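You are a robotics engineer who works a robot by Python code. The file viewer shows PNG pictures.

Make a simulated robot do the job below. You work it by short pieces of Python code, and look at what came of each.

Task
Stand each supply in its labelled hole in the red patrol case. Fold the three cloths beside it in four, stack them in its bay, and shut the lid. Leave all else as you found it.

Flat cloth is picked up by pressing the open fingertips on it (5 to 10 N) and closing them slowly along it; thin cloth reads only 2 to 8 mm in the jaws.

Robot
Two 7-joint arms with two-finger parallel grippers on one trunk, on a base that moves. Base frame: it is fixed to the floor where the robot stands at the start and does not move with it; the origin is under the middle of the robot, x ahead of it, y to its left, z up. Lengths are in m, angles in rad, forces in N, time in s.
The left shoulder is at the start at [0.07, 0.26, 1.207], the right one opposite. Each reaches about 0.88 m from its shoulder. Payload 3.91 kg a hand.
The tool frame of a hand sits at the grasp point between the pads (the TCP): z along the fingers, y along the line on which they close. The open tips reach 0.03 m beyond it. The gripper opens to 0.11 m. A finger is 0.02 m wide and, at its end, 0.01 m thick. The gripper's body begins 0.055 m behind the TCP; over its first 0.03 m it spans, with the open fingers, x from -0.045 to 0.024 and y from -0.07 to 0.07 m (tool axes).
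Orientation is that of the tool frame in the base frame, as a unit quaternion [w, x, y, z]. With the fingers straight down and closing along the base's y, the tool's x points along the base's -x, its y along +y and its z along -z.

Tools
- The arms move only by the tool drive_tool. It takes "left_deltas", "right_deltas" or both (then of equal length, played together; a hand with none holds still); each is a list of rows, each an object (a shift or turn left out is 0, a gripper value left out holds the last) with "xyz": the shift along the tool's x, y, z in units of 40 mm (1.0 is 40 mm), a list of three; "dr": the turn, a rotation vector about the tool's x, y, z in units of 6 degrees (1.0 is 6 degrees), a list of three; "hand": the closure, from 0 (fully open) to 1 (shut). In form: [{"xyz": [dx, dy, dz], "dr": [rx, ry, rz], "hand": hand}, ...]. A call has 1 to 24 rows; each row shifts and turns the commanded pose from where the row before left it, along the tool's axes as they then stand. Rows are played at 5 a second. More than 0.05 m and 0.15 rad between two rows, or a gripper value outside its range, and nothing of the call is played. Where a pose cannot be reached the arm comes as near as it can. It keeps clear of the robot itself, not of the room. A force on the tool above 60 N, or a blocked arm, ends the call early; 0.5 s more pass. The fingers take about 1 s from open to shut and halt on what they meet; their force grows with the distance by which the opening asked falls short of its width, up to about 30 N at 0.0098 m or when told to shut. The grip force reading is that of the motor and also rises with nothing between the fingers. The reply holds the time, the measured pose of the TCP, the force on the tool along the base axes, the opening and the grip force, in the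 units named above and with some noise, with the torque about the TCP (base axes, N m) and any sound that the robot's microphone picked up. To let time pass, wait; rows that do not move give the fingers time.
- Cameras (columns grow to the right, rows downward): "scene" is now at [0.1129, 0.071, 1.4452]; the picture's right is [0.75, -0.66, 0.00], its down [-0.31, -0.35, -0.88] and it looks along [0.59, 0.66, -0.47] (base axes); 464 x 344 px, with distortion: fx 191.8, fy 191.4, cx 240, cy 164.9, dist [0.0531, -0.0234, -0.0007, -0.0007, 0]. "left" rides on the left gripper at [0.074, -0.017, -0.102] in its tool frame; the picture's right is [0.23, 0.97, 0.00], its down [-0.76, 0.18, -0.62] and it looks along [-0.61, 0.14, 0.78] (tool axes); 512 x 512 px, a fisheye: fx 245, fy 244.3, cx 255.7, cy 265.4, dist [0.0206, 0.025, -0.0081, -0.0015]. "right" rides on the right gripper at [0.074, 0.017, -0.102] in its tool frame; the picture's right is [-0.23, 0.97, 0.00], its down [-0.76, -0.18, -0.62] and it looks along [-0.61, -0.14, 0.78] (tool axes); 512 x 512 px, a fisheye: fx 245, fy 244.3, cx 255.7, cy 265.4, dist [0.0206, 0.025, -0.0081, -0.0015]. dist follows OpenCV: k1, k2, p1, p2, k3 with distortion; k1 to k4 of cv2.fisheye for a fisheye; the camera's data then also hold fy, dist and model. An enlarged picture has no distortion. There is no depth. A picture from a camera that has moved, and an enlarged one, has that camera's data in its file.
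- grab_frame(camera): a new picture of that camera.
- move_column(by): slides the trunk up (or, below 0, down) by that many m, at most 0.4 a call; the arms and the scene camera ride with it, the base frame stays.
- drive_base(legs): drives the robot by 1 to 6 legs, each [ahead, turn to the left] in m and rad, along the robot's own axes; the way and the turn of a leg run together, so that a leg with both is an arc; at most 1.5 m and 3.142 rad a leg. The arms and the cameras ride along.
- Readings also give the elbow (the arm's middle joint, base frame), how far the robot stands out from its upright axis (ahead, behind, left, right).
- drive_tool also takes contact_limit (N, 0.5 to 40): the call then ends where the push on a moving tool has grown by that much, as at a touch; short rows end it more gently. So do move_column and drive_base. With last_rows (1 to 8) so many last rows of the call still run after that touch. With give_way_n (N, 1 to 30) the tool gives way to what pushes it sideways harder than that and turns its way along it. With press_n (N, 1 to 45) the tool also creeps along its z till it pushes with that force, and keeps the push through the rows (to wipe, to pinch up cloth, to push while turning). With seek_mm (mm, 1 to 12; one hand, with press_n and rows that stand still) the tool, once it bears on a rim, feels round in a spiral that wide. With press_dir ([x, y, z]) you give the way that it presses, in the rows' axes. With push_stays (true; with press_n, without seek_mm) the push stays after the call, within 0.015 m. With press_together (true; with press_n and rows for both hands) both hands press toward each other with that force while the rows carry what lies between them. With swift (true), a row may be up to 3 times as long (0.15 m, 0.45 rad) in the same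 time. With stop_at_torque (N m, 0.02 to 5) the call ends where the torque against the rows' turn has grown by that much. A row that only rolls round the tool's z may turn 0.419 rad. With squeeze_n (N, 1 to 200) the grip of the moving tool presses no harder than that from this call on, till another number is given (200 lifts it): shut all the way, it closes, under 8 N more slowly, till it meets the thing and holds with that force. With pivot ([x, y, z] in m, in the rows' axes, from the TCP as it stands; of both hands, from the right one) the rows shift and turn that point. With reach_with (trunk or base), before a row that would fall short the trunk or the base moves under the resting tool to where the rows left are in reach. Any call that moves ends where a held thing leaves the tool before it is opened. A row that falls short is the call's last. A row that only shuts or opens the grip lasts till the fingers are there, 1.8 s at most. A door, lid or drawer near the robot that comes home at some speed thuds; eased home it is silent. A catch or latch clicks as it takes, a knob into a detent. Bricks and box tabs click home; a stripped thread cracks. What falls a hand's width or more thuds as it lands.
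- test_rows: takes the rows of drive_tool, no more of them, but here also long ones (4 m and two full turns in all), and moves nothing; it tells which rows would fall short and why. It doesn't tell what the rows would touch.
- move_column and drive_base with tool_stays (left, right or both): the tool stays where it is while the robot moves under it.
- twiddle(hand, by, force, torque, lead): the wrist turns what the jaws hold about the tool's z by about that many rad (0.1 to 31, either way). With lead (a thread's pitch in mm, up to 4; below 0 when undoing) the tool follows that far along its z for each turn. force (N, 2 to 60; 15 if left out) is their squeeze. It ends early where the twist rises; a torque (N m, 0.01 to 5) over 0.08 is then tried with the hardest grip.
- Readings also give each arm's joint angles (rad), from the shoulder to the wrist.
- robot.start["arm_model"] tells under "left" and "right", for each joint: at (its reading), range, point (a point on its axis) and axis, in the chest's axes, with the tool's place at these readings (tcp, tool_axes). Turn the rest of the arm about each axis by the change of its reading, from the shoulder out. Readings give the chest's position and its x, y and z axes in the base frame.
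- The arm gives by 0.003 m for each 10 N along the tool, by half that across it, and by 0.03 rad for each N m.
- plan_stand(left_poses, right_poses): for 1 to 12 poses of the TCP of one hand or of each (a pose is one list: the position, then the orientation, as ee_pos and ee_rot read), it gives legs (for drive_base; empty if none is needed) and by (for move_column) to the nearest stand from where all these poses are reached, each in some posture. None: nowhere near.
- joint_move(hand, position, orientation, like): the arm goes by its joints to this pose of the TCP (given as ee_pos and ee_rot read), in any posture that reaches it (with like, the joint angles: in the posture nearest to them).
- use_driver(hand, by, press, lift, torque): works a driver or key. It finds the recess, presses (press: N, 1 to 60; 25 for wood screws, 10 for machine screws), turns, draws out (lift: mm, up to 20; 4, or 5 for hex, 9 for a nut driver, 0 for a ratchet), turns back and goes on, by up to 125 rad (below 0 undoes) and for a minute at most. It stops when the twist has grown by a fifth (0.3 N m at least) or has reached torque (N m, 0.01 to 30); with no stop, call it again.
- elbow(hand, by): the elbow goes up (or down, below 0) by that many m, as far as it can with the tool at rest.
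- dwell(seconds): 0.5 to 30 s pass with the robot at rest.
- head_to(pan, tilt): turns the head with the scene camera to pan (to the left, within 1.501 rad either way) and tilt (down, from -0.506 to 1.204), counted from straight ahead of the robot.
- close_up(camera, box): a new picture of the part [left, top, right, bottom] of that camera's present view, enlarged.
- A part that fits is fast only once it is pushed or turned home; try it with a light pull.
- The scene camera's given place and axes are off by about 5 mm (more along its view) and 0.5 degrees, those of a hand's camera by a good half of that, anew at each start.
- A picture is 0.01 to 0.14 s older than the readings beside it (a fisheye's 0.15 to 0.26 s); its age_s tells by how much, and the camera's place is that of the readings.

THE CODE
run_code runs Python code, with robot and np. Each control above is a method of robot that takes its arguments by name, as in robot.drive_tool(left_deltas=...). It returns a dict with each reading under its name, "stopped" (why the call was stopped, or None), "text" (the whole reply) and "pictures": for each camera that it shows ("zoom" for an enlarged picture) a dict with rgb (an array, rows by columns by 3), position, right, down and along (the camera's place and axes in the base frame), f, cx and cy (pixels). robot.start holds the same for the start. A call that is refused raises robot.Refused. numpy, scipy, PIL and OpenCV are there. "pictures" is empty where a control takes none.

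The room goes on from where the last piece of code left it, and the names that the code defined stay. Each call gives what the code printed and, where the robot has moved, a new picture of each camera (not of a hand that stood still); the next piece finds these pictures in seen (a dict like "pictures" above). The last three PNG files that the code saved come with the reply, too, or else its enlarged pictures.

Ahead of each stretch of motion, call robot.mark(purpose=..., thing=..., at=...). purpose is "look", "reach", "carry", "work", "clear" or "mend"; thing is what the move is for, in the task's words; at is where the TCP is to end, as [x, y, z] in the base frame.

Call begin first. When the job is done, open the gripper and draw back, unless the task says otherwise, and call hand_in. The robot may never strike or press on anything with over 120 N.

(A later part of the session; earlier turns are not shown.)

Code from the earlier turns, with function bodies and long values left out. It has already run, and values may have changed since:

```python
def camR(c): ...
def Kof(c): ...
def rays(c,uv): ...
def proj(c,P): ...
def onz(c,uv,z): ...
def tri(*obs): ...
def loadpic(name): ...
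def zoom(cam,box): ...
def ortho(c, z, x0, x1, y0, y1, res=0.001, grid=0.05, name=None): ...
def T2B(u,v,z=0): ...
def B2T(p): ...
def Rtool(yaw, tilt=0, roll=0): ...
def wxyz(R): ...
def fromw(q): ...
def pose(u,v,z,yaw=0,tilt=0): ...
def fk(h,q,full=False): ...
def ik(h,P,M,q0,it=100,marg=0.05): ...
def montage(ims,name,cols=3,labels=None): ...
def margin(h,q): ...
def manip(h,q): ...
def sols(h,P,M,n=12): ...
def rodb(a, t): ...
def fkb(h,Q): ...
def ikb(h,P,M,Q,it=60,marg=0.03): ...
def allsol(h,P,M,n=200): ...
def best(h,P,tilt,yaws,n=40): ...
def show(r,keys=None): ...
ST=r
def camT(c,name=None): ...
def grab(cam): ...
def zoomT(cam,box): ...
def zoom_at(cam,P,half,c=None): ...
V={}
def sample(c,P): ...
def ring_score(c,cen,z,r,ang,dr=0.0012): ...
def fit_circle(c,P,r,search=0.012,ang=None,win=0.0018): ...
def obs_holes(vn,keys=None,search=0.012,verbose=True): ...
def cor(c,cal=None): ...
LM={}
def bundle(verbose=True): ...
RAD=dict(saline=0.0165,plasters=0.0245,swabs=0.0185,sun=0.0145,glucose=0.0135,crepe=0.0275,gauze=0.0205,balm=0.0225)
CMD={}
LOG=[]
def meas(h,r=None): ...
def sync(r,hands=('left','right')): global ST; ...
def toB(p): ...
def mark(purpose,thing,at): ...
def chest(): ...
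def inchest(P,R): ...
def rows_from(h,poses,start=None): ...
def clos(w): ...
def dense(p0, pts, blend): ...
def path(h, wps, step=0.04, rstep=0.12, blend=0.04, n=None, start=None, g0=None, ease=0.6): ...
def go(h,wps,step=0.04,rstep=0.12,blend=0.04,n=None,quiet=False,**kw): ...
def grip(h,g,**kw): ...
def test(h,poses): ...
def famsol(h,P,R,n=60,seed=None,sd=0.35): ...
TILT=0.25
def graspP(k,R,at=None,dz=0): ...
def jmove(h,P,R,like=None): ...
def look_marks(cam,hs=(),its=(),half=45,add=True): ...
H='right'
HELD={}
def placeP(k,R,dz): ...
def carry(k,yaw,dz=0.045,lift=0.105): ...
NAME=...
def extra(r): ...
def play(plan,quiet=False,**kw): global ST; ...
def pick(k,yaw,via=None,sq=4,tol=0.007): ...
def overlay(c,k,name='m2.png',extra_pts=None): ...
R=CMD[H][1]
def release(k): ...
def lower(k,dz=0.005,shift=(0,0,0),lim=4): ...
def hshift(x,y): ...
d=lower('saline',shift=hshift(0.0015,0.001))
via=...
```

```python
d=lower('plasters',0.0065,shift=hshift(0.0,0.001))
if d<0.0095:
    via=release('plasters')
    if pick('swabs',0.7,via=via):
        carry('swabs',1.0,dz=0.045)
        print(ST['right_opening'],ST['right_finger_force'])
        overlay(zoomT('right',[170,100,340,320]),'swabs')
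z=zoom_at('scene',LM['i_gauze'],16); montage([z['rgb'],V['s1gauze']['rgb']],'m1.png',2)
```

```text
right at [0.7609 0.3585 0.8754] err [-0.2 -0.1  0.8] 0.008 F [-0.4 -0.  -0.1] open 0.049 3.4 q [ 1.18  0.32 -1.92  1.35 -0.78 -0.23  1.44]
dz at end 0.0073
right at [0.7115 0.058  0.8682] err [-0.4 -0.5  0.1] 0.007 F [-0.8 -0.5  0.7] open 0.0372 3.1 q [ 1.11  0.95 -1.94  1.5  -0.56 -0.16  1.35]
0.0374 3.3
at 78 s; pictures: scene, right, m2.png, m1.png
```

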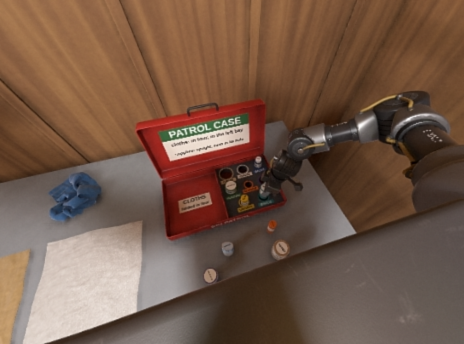

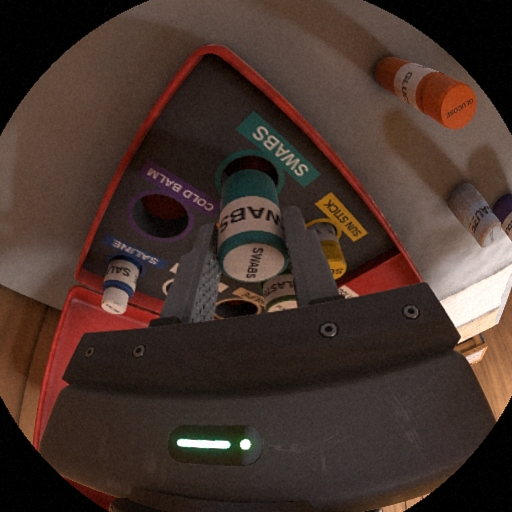

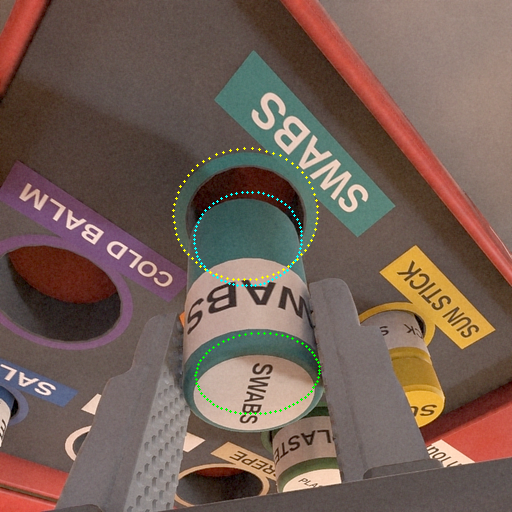

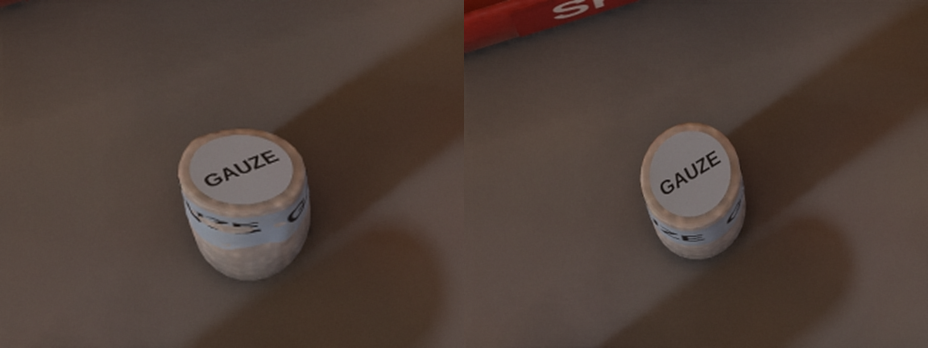

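```python
d=lower('swabs',0.0065,shift=hshift(0.0003,0.001))
if d<0.0095:
    via=release('swabs')
    if pick('glucose',1.2,via=via):
        carry('glucose',1.0,dz=0.045)
        print(ST['right_opening'],ST['right_finger_force'])
        overlay(zoomT('right',[170,100,340,320]),'glucose')
```

```text
right at [0.6858 0.2343 0.8752] err [ 0.3 -0.   0.6] 0.006 F [-0.5 -0.5 -0.1] open 0.0374 3.5 q [ 1.13  0.68 -1.95  1.7  -0.68 -0.39  1.42]
dz at end 0.0071
right at [0.5514 0.2536 0.8856] err [-0.1  0.3  1.5] 0.006 F [-0.2 -0.2 -0.2] open 0.0277 3.9 q [ 1.02  0.77 -1.99  2.07 -0.66 -0.68  1.33]
0.0277 3.2
at 88 s; pictures: scene, right, m2.png
```

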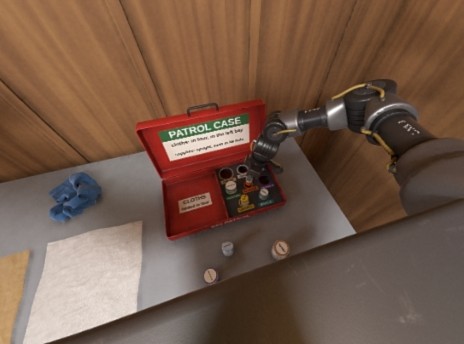

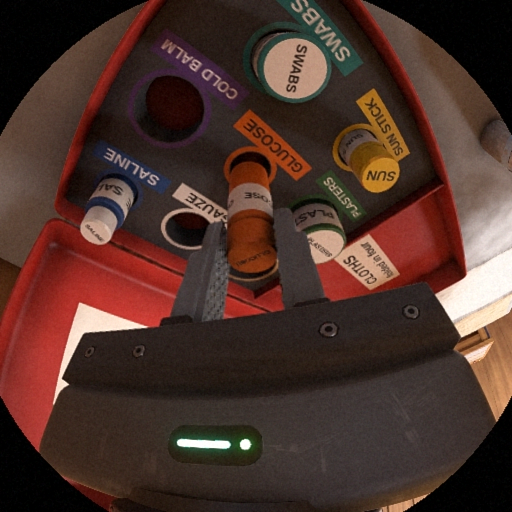

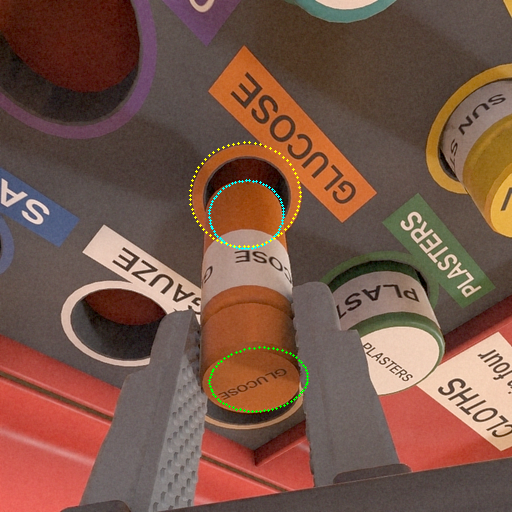

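```python
def pick(k,yaw,via=None,sq=4,tol=0.007,wmin=None,clear=0.024):
    R=Rtool(yaw,TILT); P=graspP(k,R); g=clos(2*RAD[k]+clear)
    mark('reach',NAME[k],P)
    wps=(via or [])+[(P+[0,0,0.085],R,g),(P,R,g)]
    if not go(H,wps,step=0.038,blend=0.035,quiet=True): return False
    ok=grip(H,1.0 if wmin is None else clos(wmin),squeeze_n=sq)
    HELD['R']=R; HELD['P']=P; HELD['k']=k
    HELD['off']=R.inv().apply(LM['i_'+k]-P)
    return abs(ST[H+'_opening']-2*RAD[k])<tol
d=lower('glucose',0.0065,shift=hshift(0.0,0.0007))
if d<0.0095:
    via=release('glucose')
    print(pick('crepe',1.35,via=via,sq=2,wmin=0.050))
    z=zoomT('right',[170,100,340,320])
```

```text
right at [0.7622 0.2777 0.8923] err [0.5 0.  1.7] 0.008 F [-0.6 -0.1  1. ] open 0.0277 3.8 q [ 1.21  0.5  -1.92  1.46 -0.76 -0.23  1.46]
dz at end 0.0082
right at [0.4665 0.2547 0.8809] err [0.3 0.2 2.3] 0.007 F [-0.7 -0.1 -0.1] open 0.0479 0.2 q [ 0.85  0.82 -2.    2.19 -0.58 -0.85  1.11]
False
at 96 s; pictures: scene, right, 131_zoom.png
```

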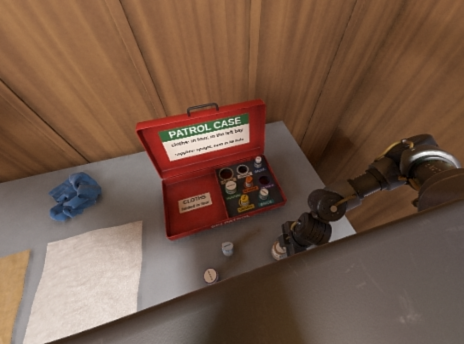

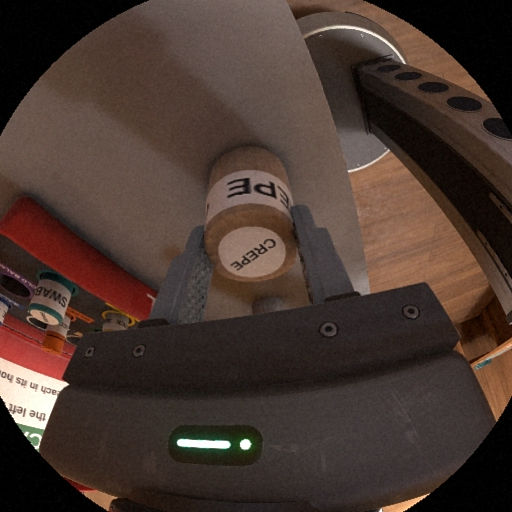

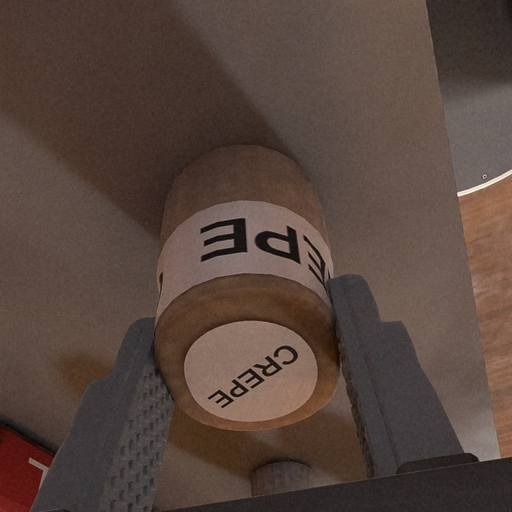

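```python
mark('carry','crepe',placeP('crepe',Rtool(0.6,TILT),0.0065))
go(H,[(CMD[H][0]+[0,0,0.02],None,None)],step=0.01)
z=zoomT('right',[170,100,340,320])
```

```text
right at [0.4666 0.2547 0.9011] err [0.4 0.1 2.5] 0.008 F [-0.5  0.  -0.2] open 0.05 0.1 q [ 0.9   0.82 -2.    2.26 -0.66 -0.86  1.2 ]
at 97 s; pictures: scene, right, 134_zoom.png
```

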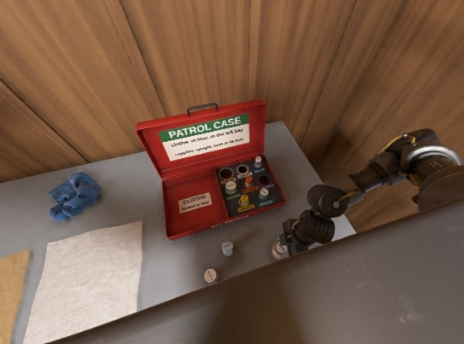

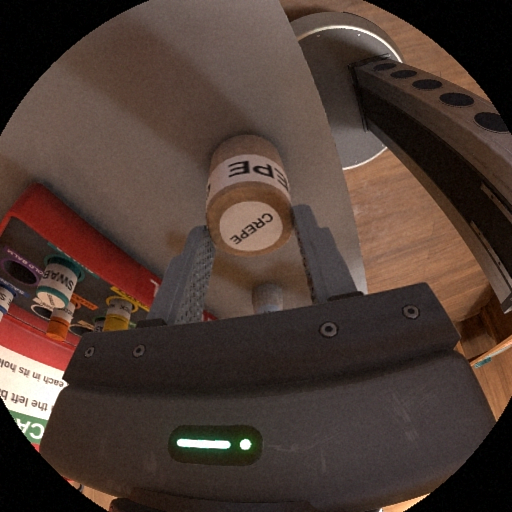

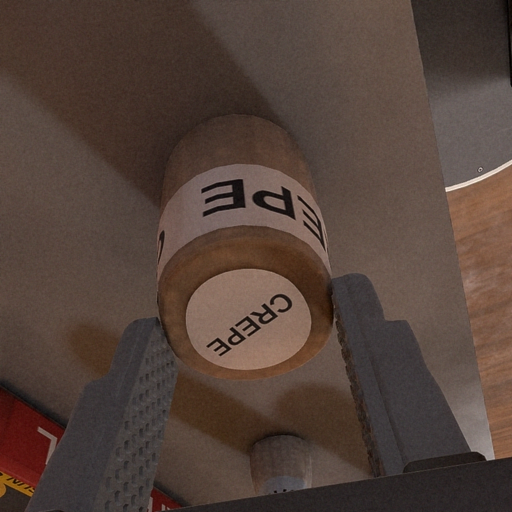

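```python
mark('mend','crepe',HELD['P'])
go(H,[(HELD['P']+[0,0,0.015],None,clos(0.062)),(HELD['P']-[0,0,0.004],None,clos(0.062))],step=0.007,quiet=True)
HELD['P']=meas(H)[0]; HELD['off']=HELD['R'].inv().apply(LM['i_crepe']-HELD['P'])
grip(H,1.0,squeeze_n=2)
z=zoomT('right',[170,100,340,320]); r=robot.grab_frame(camera='right'); print(r['text'][:600])
```

```text
right at [0.4668 0.2548 0.877 ] err [0.6 0.3 2.4] 0.009 F [-0.5 -0.2  0. ] open 0.0376 1.3 q [ 0.83  0.82 -1.98  2.18 -0.57 -0.84  1.09]
taken
at 100 s; pictures: scene, right, 138_zoom.png
```

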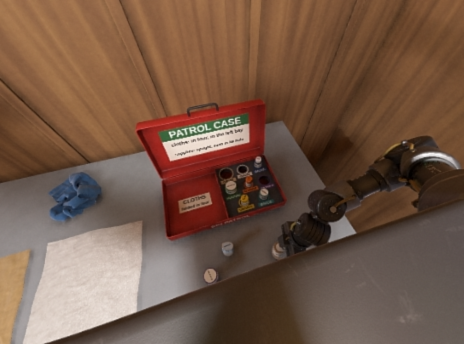

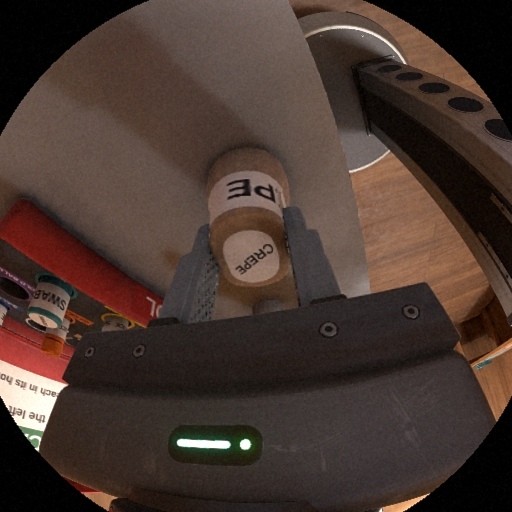

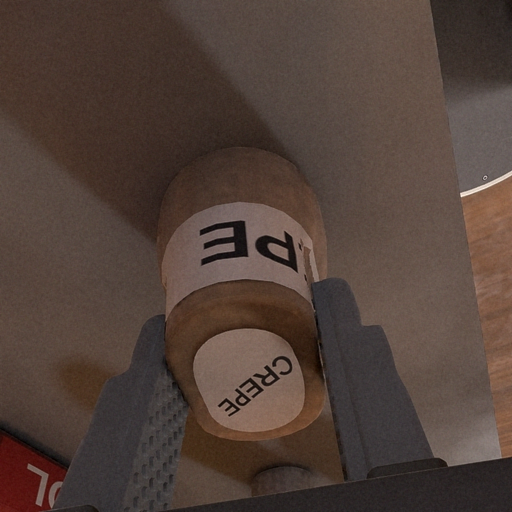

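```python
carry('crepe',0.6,dz=0.047)
print(ST['right_opening'],ST['right_finger_force'])
overlay(zoomT('right',[170,100,340,320]),'crepe')
```

```text
0.0268 3.5
at 104 s; pictures: scene, right, m2.png
```

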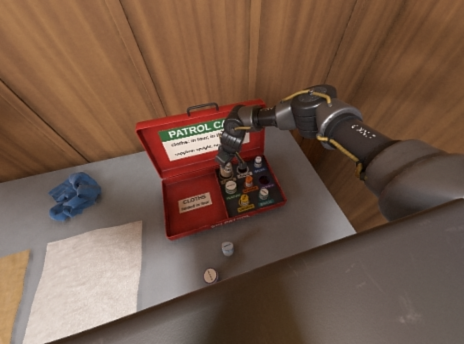

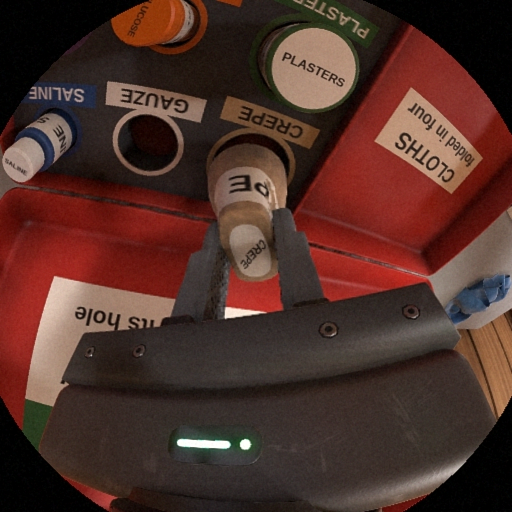

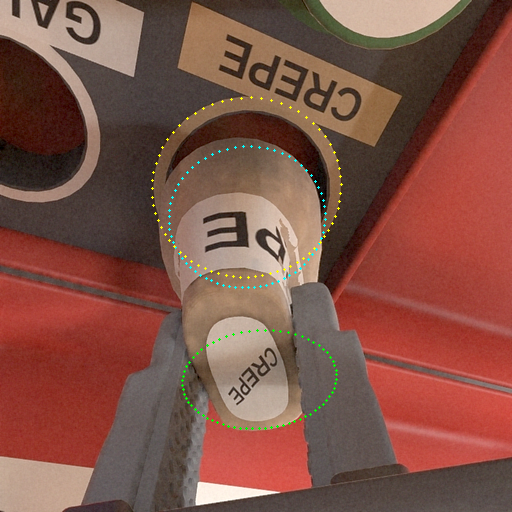

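```python
overlay(zoom_at('scene',LM['h_crepe']+[0,0,0.03],20),'crepe','m1.png')
overlay(zoom_at('left',LM['h_crepe']+[0,0,0.03],25),'crepe','m2.png')
```

```text
at 104 s; pictures: m1.png, m2.png
```

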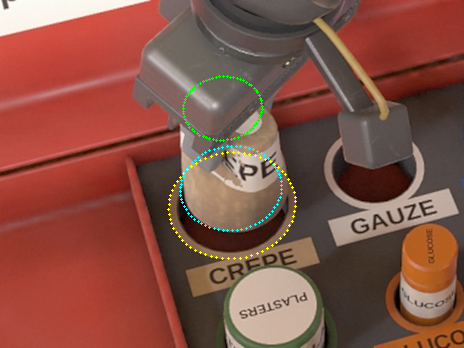

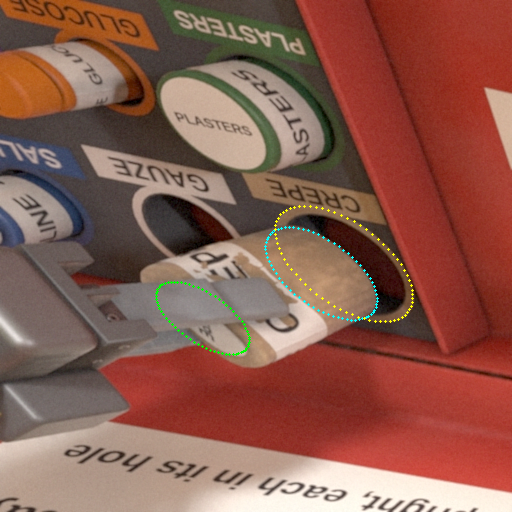

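```python
d=lower('crepe',0.009,shift=hshift(0.0,0.003),lim=3)
overlay(zoomT('right',[170,100,340,320]),'crepe')
overlay(zoom_at('scene',LM['h_crepe']+[0,0,0.03],20),'crepe','m1.png')
```

```text
right at [0.8478 0.3632 0.887 ] err [ 0.2 -0.3  1.5] 0.004 F [-0.5 -0.5  0.1] open 0.0268 3.0 q [ 1.22  0.16 -1.94  1.   -0.79 -0.14  1.84]
dz at end 0.0105
at 106 s; pictures: scene, right, m2.png, m1.png
```

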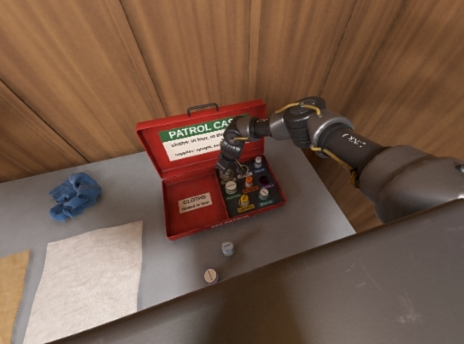

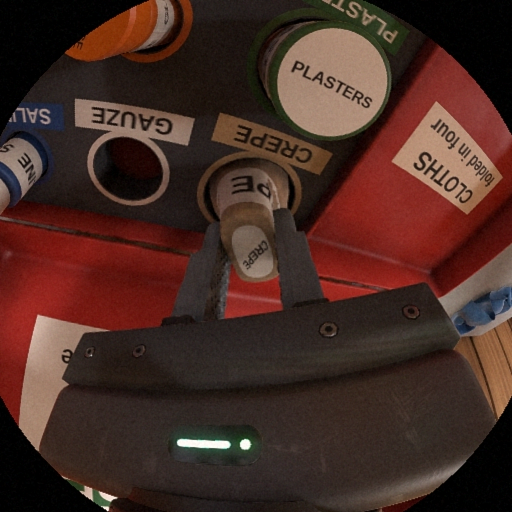

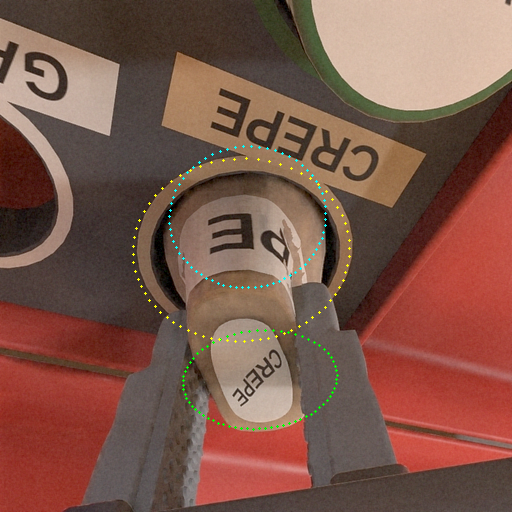

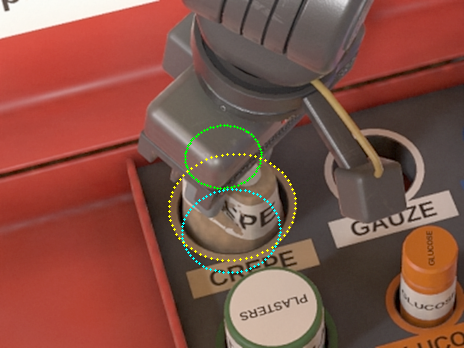

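```python
via=release('crepe')
LM['i_gauze'][:2]=[0.5304,0.4406]
print(pick('gauze',1.2,via=via,sq=2,wmin=0.019,clear=0.016))
z=zoomT('right',[170,100,340,320])
overlay(zoom_at('scene',LM['h_crepe']+[0,0,0.03],20),'crepe','m1.png')
```

```text
right at [0.5299 0.4378 0.8767] err [0.9 0.8 2.3] 0.005 F [-0.7 -0.1  0.2] open 0.0226 0.9 q [ 1.06  0.16 -2.07  1.91 -0.88 -0.78  1.92]
False
at 113 s; pictures: scene, right, m1.png
```

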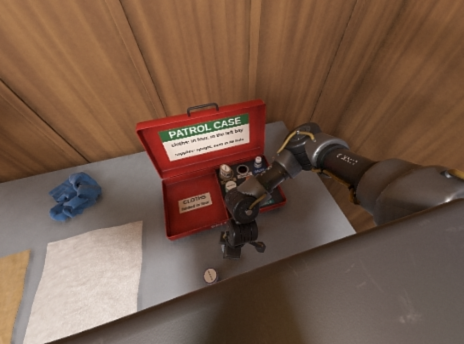

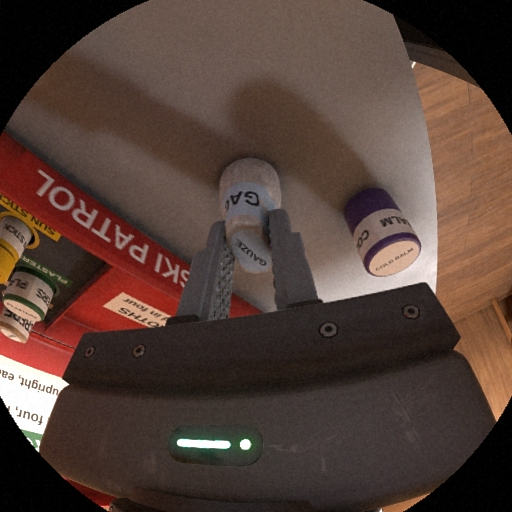

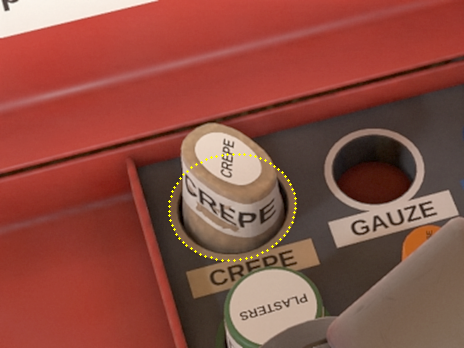

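```python
def resync(h): CMD[h]=(meas(h)[0],CMD[h][1])
resync(H); HELD['P']=meas(H)[0]; HELD['off']=HELD['R'].inv().apply(LM['i_gauze']-HELD['P'])
mark('carry','gauze',placeP('gauze',Rtool(0.6,TILT),0.0065))
c0=grab('right')
go(H,[(CMD[H][0]+[0,0,0.03],None,None)],step=0.015)
c1=grab('right')
d=np.abs(c0['rgb'][165:260,235:268].astype(float)-c1['rgb'][165:260,235:268]).mean(); print(d)
if ST['right_finger_force']>0.8:
    carry('gauze',0.6,dz=0.047)
    print(ST['right_opening'],ST['right_finger_force'])
    overlay(zoomT('right',[170,100,340,320]),'gauze')
    overlay(zoom_at('scene',LM['h_gauze']+[0,0,0.03],20),'gauze','m1.png')
```

```text
right at [0.5297 0.4379 0.9071] err [-0.2  0.1  0.4] 0.005 F [-0.6 -0.3 -0.2] open 0.0188 2.9 q [ 1.11  0.15 -2.04  2.   -0.99 -0.77  2.06]
  >> ['stopped in row 4 (right hand): the held thing left the tool; the commanded pose is now the measured one']
STOP stopped in row 4 (right hand): the held thing left the tool; the commanded pose is now the measured one
12.837001594896332
0.0188 3.3
at 118 s; pictures: scene, right, m2.png, m1.png
```

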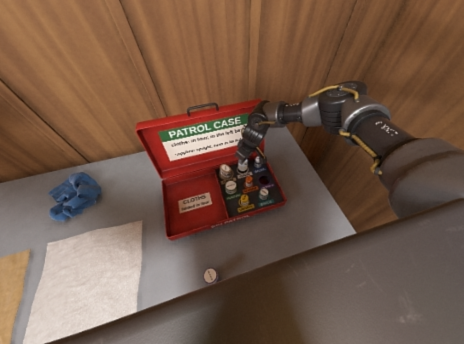

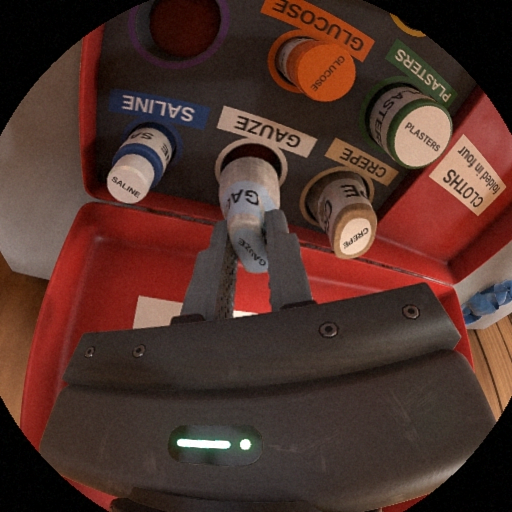

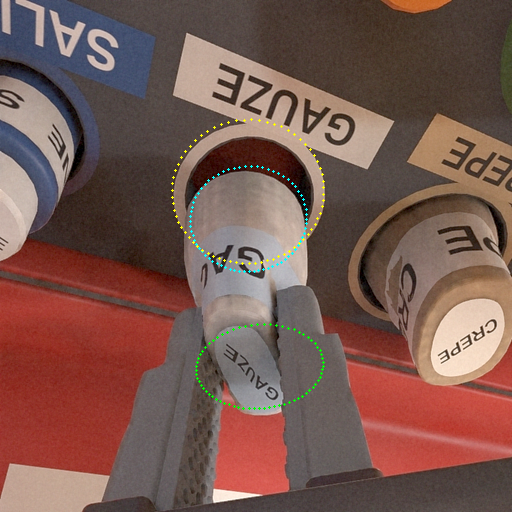

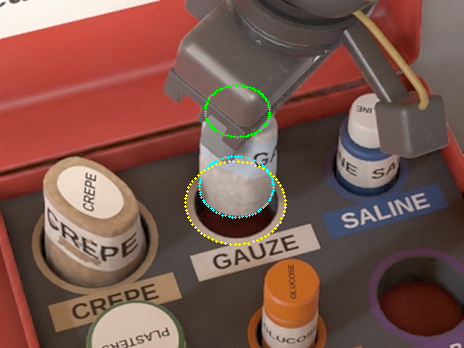

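```python
d=lower('gauze',0.0065,shift=hshift(0.0,0.001),lim=3)
if d<0.0095:
    via=release('gauze')
    if pick('balm',1.35,via=via):
        carry('balm',0.9,dz=0.045)
        print(ST['right_opening'],ST['right_finger_force'])
        overlay(zoomT('right',[170,100,340,320]),'balm')
```

```text
right at [0.8497 0.2792 0.8832] err [-0.2 -0.7  0. ] 0.004 F [-0.9 -0.6  0.7] open 0.0188 3.3 q [ 1.21  0.34 -1.9   1.07 -0.77 -0.14  1.71]
dz at end 0.0065
right at [0.461  0.5146 0.8676] err [ 0.7  0.  -0.5] 0.007 F [-0.8 -0.6  0.2] open 0.045 2.9 q [ 0.98 -0.1  -2.13  1.81 -0.96 -0.81  2.  ]
0.0452 3.6
at 131 s; pictures: scene, right, m2.png
```

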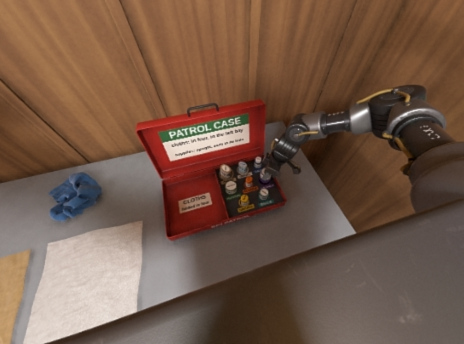

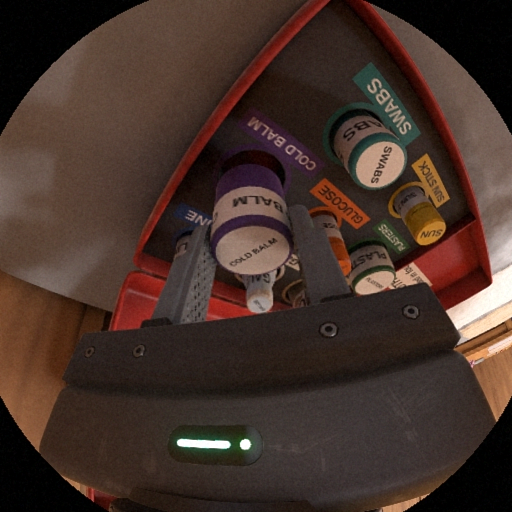

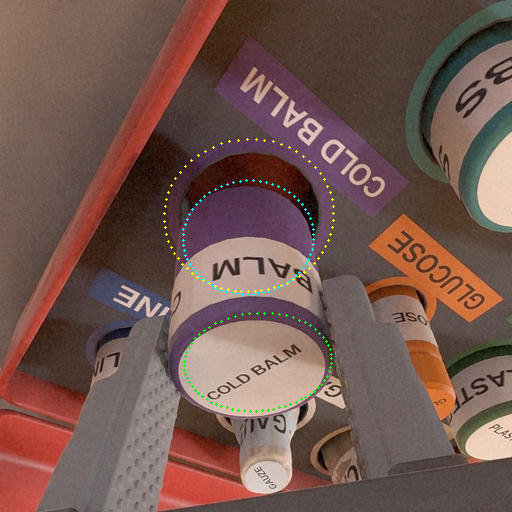

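```python
d=lower('balm',0.0065,shift=hshift(0.0012,0.001))
if d<0.0095:
    via=release('balm')
    Pr=np.array([0.66,0.22,1.06]); mark('clear','cold balm',Pr)
    go(H,via+[(Pr,Rtool(1.57,0.15),clos(0.05))],step=0.04)
    z=zoom_at('scene',[0.77,0.3,0.85],42); z=zoomT('right',[60,40,360,300])
```

```text
right at [0.7608 0.1981 0.8747] err [-0.2 -0.7  0.1] 0.007 F [-1.  -0.2 -0.1] open 0.0452 3.6 q [ 1.19  0.65 -1.96  1.45 -0.66 -0.2   1.41]
dz at end 0.0066
right at [0.6595 0.2188 1.0599] err [-0.5 -1.2 -0.1] 0.007 F [-0.4 -0.   0. ] open 0.0492 0.0 q [ 1.58  0.77 -1.94  2.13 -1.11 -0.15  1.32]
at 136 s; pictures: scene, right, 179_zoom.png, 180_zoom.png
```

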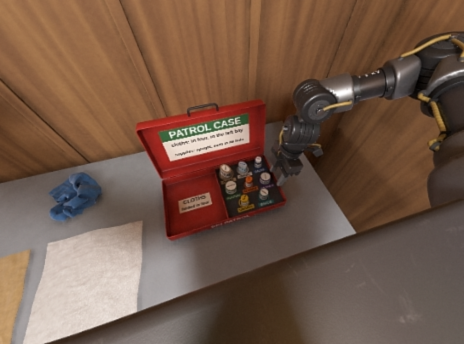

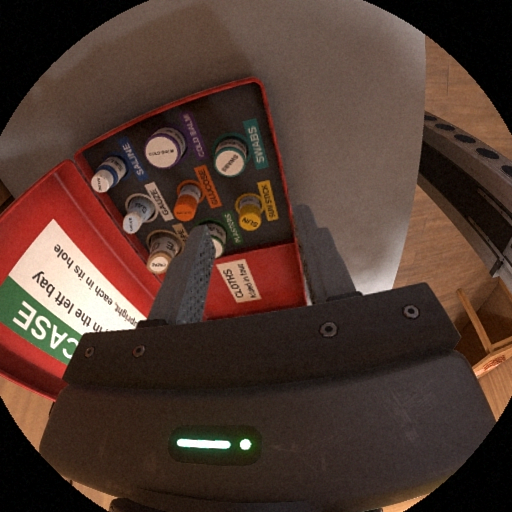

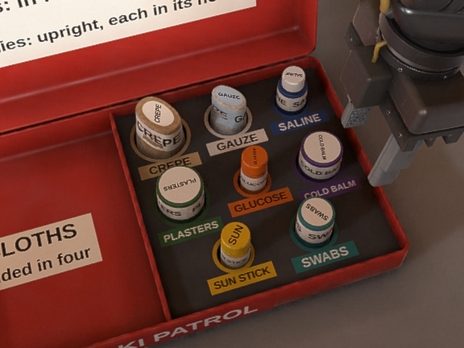

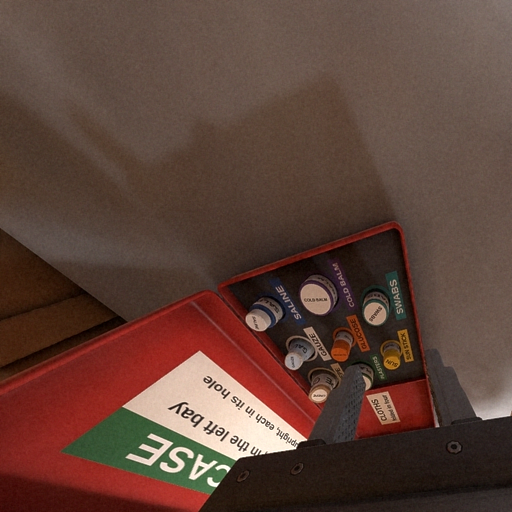

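```python
ZT=0.8035
cl=grab('left')
V['lw']=zoom_at('left',[0.585,0.93,ZT],105,cl); V['lt']=zoom_at('left',[0.585,1.31,ZT],100,cl); V['lb']=zoom_at('left',[0.96,1.03,ZT],45,cl)
ortho(cor(V['lw']),ZT+0.002,0.37,0.8,0.72,1.15,res=0.0006,name='m1.png')
ortho(cor(V['lt']),ZT+0.002,0.37,0.8,1.1,1.55,res=0.0006,name='m2.png')
V['sb']=zoom_at('scene',[0.96,1.03,ZT],32)
montage([ortho(cor(V[k]),ZT+0.01,0.8,1.13,0.88,1.2,res=0.0005) for k in ('lb','sb')],'m3.png',2)
```

```text
at 136 s; pictures: m1.png, m2.png, m3.png
```

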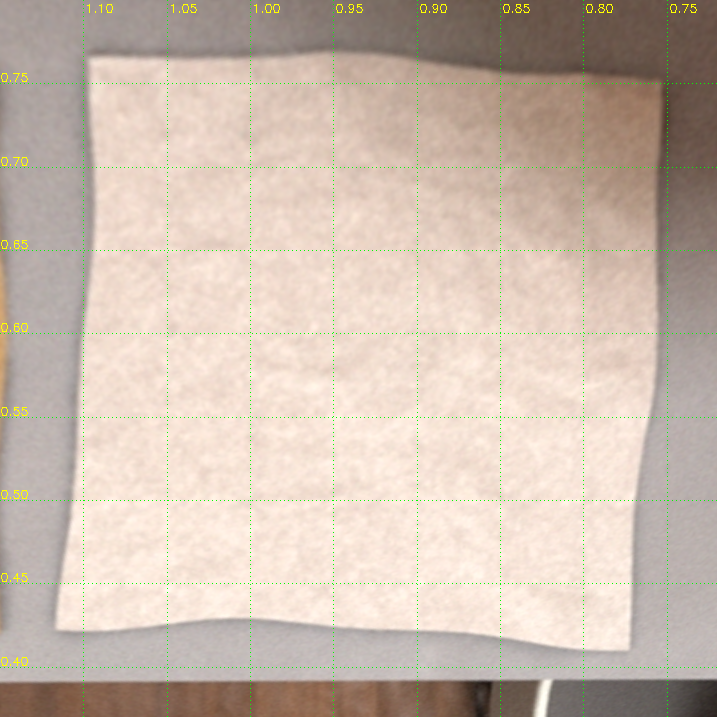

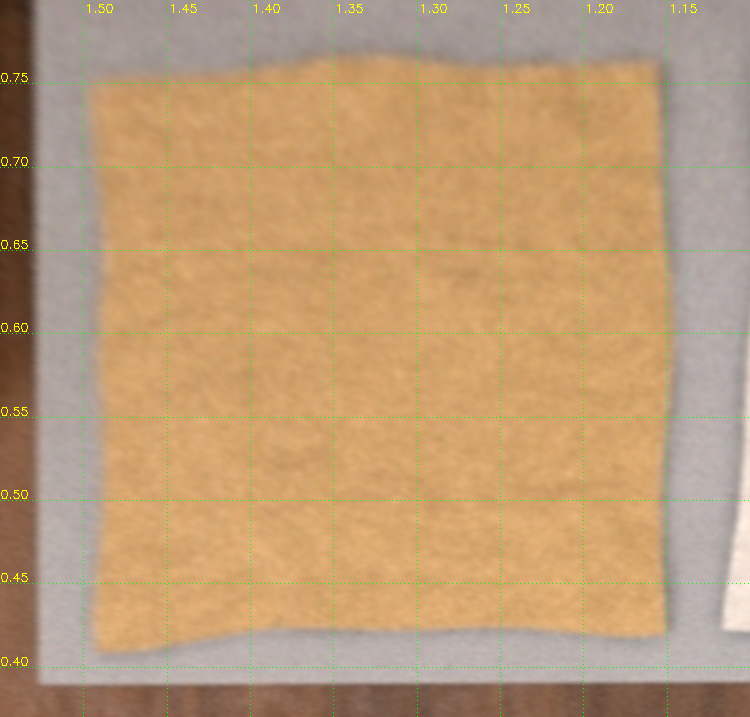

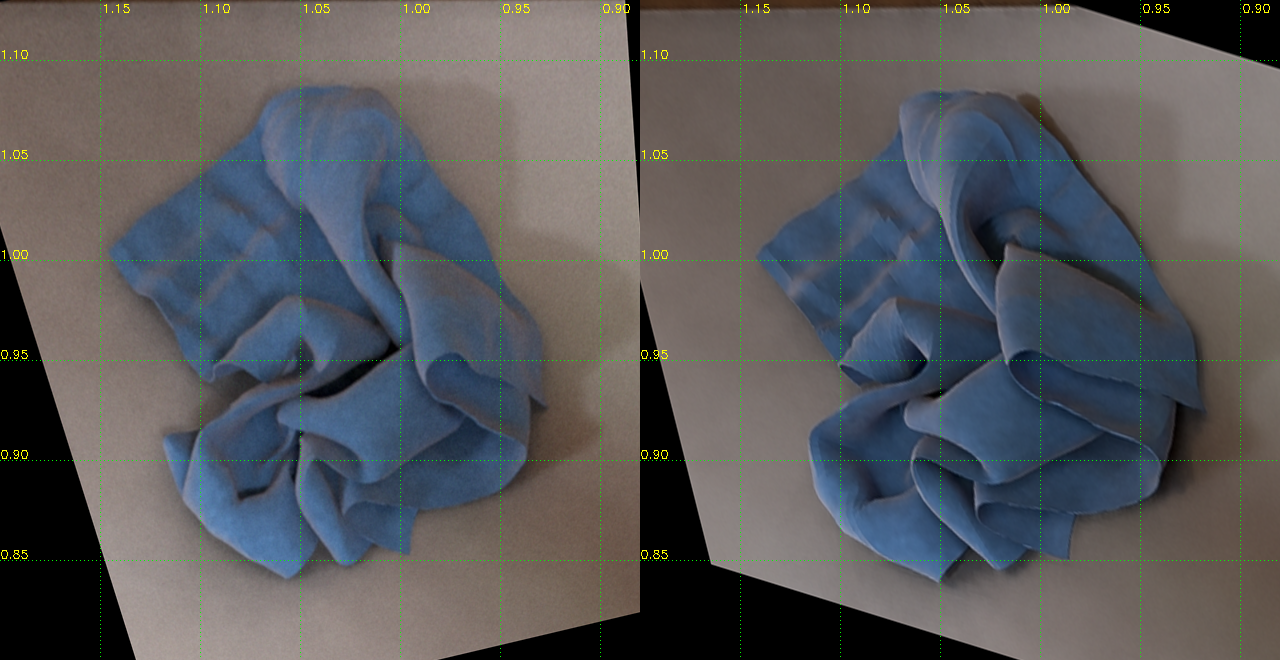

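```python
def basepose():
    c,A=chest(); return c[:2],np.arctan2(A[1,0],A[0,0])
def drive(legs,**kw):
    r=robot.drive_base(legs=[[float(a),float(b)] for a,b in legs],**kw); sync(r); LOG.append(r)
    print('base',basepose(),r['stopped'],extra(r)); return r
def wrap(a): return (a+np.pi)%(2*np.pi)-np.pi
b,hd=basepose(); print(b,hd)
tgt=np.array([0.23,0.98]); d=tgt-b; a=np.arctan2(d[1],d[0])
mark('reach','white cloth',[0.66,0.73,1.06])
drive([[0,wrap(a-hd)],[np.linalg.norm(d),0],[0,wrap(-a)]])
r=robot.head_to(pan=-0.2,tilt=0.95); sync(r)
```

```text
[0.237  0.4668] 0.0038142339227610488
base (array([0.2178, 0.9778]), np.float64(0.026701783693372675)) None []
at 148 s; pictures: scene, right, left
```

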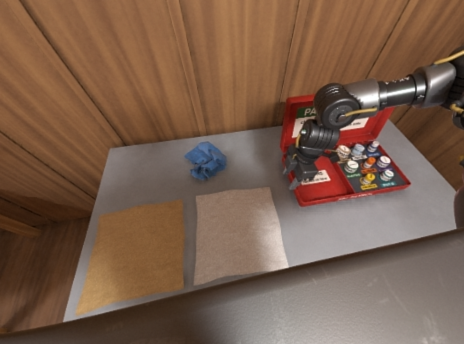

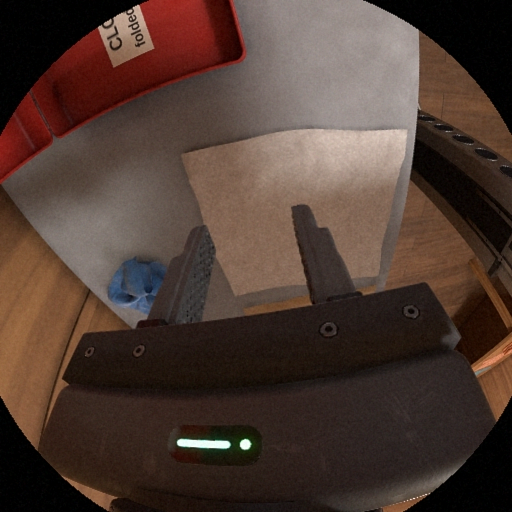

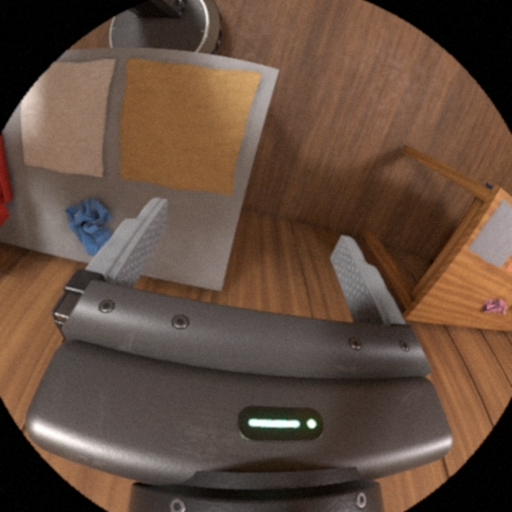

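```python
V['rw']=zoom_at('right',[0.585,0.93,ZT],130); V['sw']=zoom_at('scene',[0.585,0.93,ZT],62); V['sb2']=zoom_at('scene',[0.96,1.03,ZT],26); V['rb2']=zoom_at('right',[0.96,1.03,ZT],38); V['lb2']=zoom_at('left',[0.96,1.03,ZT],38); V['lt2']=zoom_at('left',[0.585,1.31,ZT],90)
montage([ortho(cor(V[k]),ZT+0.002,0.37,0.8,0.72,1.15,res=0.0007) for k in ('rw','sw')],'m1.png',2)
montage([V[k]['rgb'] for k in ('sb2','rb2','lb2')],'m2.png')
for h,y,v in (('right',1.57,0.795),('left',-1.57,1.067)):
    for u,z in ((0.59,0.835),(0.59,0.95),(0.65,1.02),(0.75,1.02),(0.68,0.98),(0.53,0.84)):
        s,q=famsol(h,[u,v,z],Rtool(y,0)); print(h,u,z,round(s,2),np.round(q,2))
```

```text
right 0.59 0.835 0.52 [ 1.08  0.44 -2.04  1.71 -0.93 -0.52  1.23]
right 0.59 0.95 0.41 [ 1.39  0.43 -2.13  2.06 -1.06 -0.43  1.58]
right 0.65 1.02 0.42 [ 1.62  0.43 -2.14  2.02 -1.05 -0.19  1.56]
right 0.75 1.02 0.42 [ 1.61  0.38 -2.11  1.63 -1.04  0.01  1.27]
right 0.68 0.98 0.43 [ 1.53  0.41 -2.14  1.83 -1.01 -0.19  1.41]
right 0.53 0.84 0.48 [ 1.03  0.45 -2.07  1.87 -0.97 -0.67  1.36]
left 0.59 0.835 0.48 [ 1.11  0.13 -2.08  1.54 -0.99 -0.44  1.38]
left 0.59 0.95 0.42 [ 1.42  0.1  -2.15  1.9  -1.05 -0.32  1.73]
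left 0.65 1.02 0.44 [ 1.62  0.11 -2.12  1.86 -1.03 -0.1   1.67]
left 0.75 1.02 0.44 [ 1.61  0.07 -2.13  1.45 -1.02  0.1   1.37]
left 0.68 0.98 0.44 [ 1.52  0.11 -2.13  1.67 -1.01 -0.1   1.52]
left 0.53 0.84 0.44 [ 1.08  0.12 -2.13  1.72 -1.02 -0.57  1.55]
at 148 s; pictures: m1.png, m2.png
```

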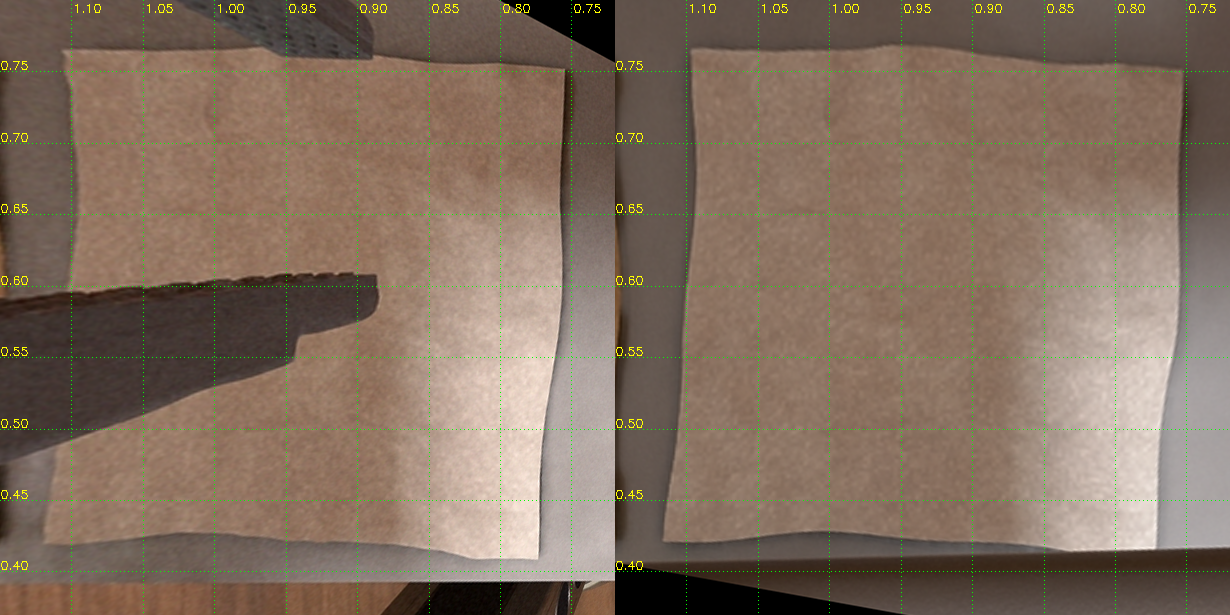

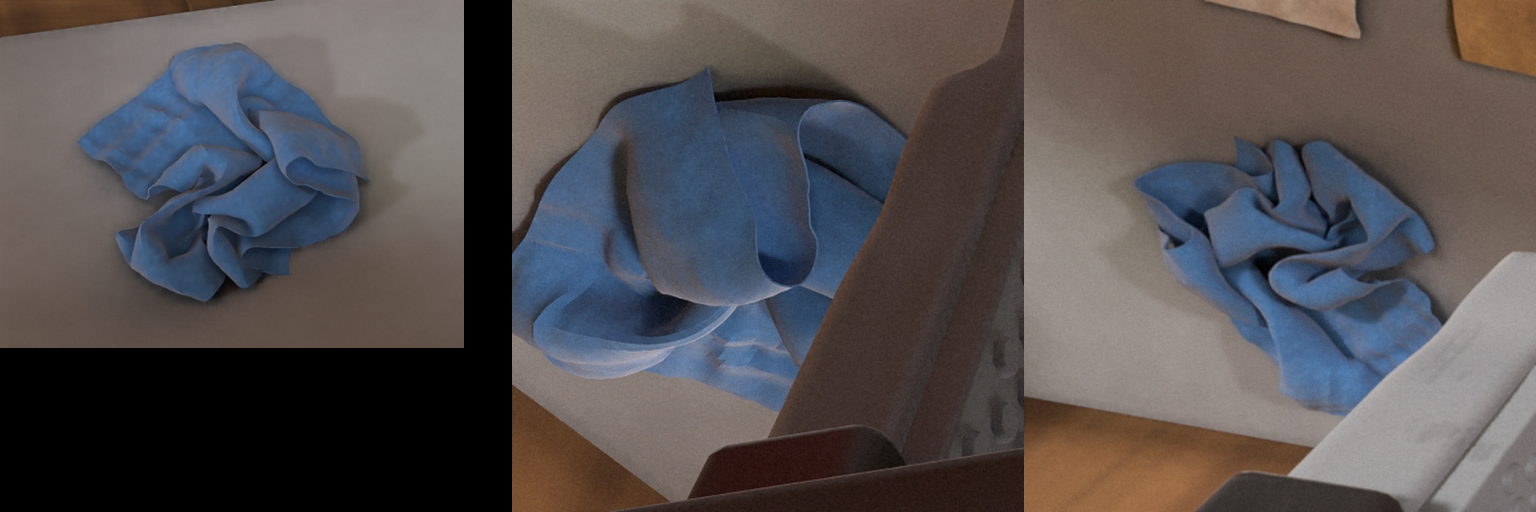

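```python
def both(wl,wr,step=0.04,rstep=0.12,blend=0.04,n=None,quiet=False,**kw):
    if n is None: n=max(len(path('left',wl,step,rstep,blend)),len(path('right',wr,step,rstep,blend)))
    return play({'left':path('left',wl,step,rstep,blend,n),'right':path('right',wr,step,rstep,blend,n)},quiet,**kw)
def hold(hs,n,g=None): 
    return {h:[(CMD[h][0],CMD[h][1],g if not np.ndim(g) else g[i]) for i in range(n)] for h in hs}
ZP=ZT+0.03
PR=np.array([0.586,0.795,ZP]); PL=np.array([0.596,1.067,ZP]); yw=1.534
RR=Rtool(yw,0); RL=Rtool(yw-np.pi,0)
mark('reach','white cloth',PL)
s,q=famsol('left',PL+[0,0.03,0.2],RL); print(s,q)
jmove('left',PL+[0,0.03,0.2],RL,q)
g=clos(0.045)
both([(PL+[0,0,0.06],RL,g),(PL+[0,0,0.012],RL,g)],[(PR+[0,0,0.06],RR,g),(PR+[0,0,0.012],RR,g)],step=0.035)
```

```text
0.40275582848829083 [ 1.6392  0.1802 -2.1241  2.1105 -1.063  -0.208   1.7929]
left at [0.5962 1.0975 1.033 ] err [ 0.2  0.5 -0.5] q [1.637, 0.171, -2.145, 2.101, -1.044, -0.216, 1.785] t 152.5 None
left at [0.5962 1.0673 0.8446] err [ 0.2  0.3 -0.9] 0.004 F [-0.2  0.1  0.1] open 0.045 0.0 q [ 1.18  0.09 -2.18  1.56 -0.92 -0.38  1.4 ]
right at [0.5858 0.7946 0.8457] err [-0.2 -0.4  0.2] 0.004 F [-0.9 -0.3  0.3] open 0.0452 0.0 q [ 1.13  0.43 -2.11  1.74 -0.9  -0.51  1.32]
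at 155 s; pictures: scene, right, left
```

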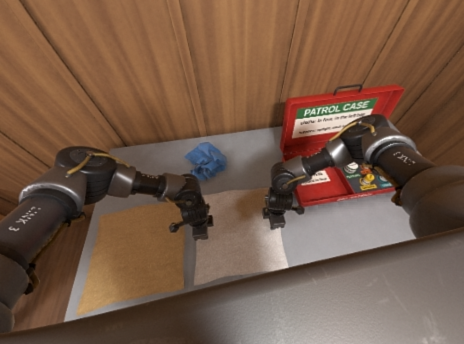

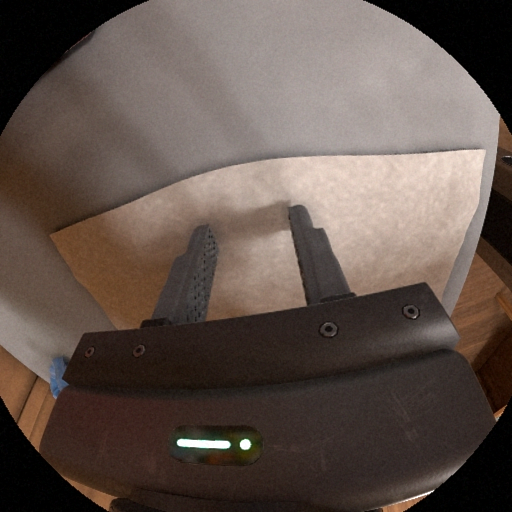

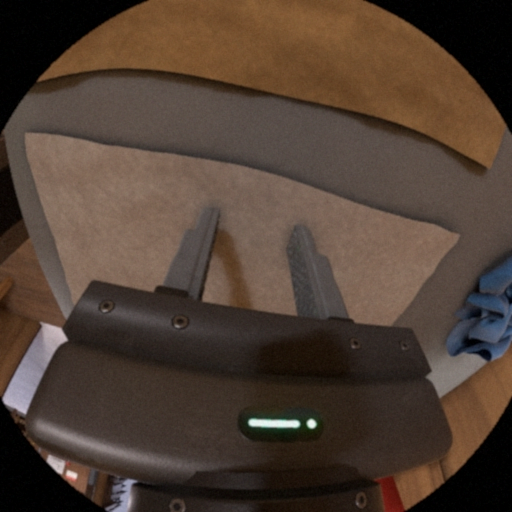

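```python
mark('work','white cloth',PR)
play(hold(['left','right'],7),press_n=7,squeeze_n=200)
print(ST['left_mean force'],ST['right_mean force'])
```

```text
left at [0.5961 1.0676 0.8313] err [  0.1   0.6 -14.2] 0.003 F [-0.1  0.8  3.9] open 0.045 0.1 q [ 1.15  0.08 -2.19  1.51 -0.9  -0.38  1.36]
right at [0.5857 0.7949 0.8313] err [ -0.3  -0.1 -14.2] 0.004 F [-0.7 -0.5  1.2] open 0.0452 0.0 q [ 1.1   0.42 -2.11  1.7  -0.87 -0.51  1.28]
[-0.07, 0.27, 0.34] [-0.41, -0.61, 0.12]
at 156 s; pictures: scene, right, left
```

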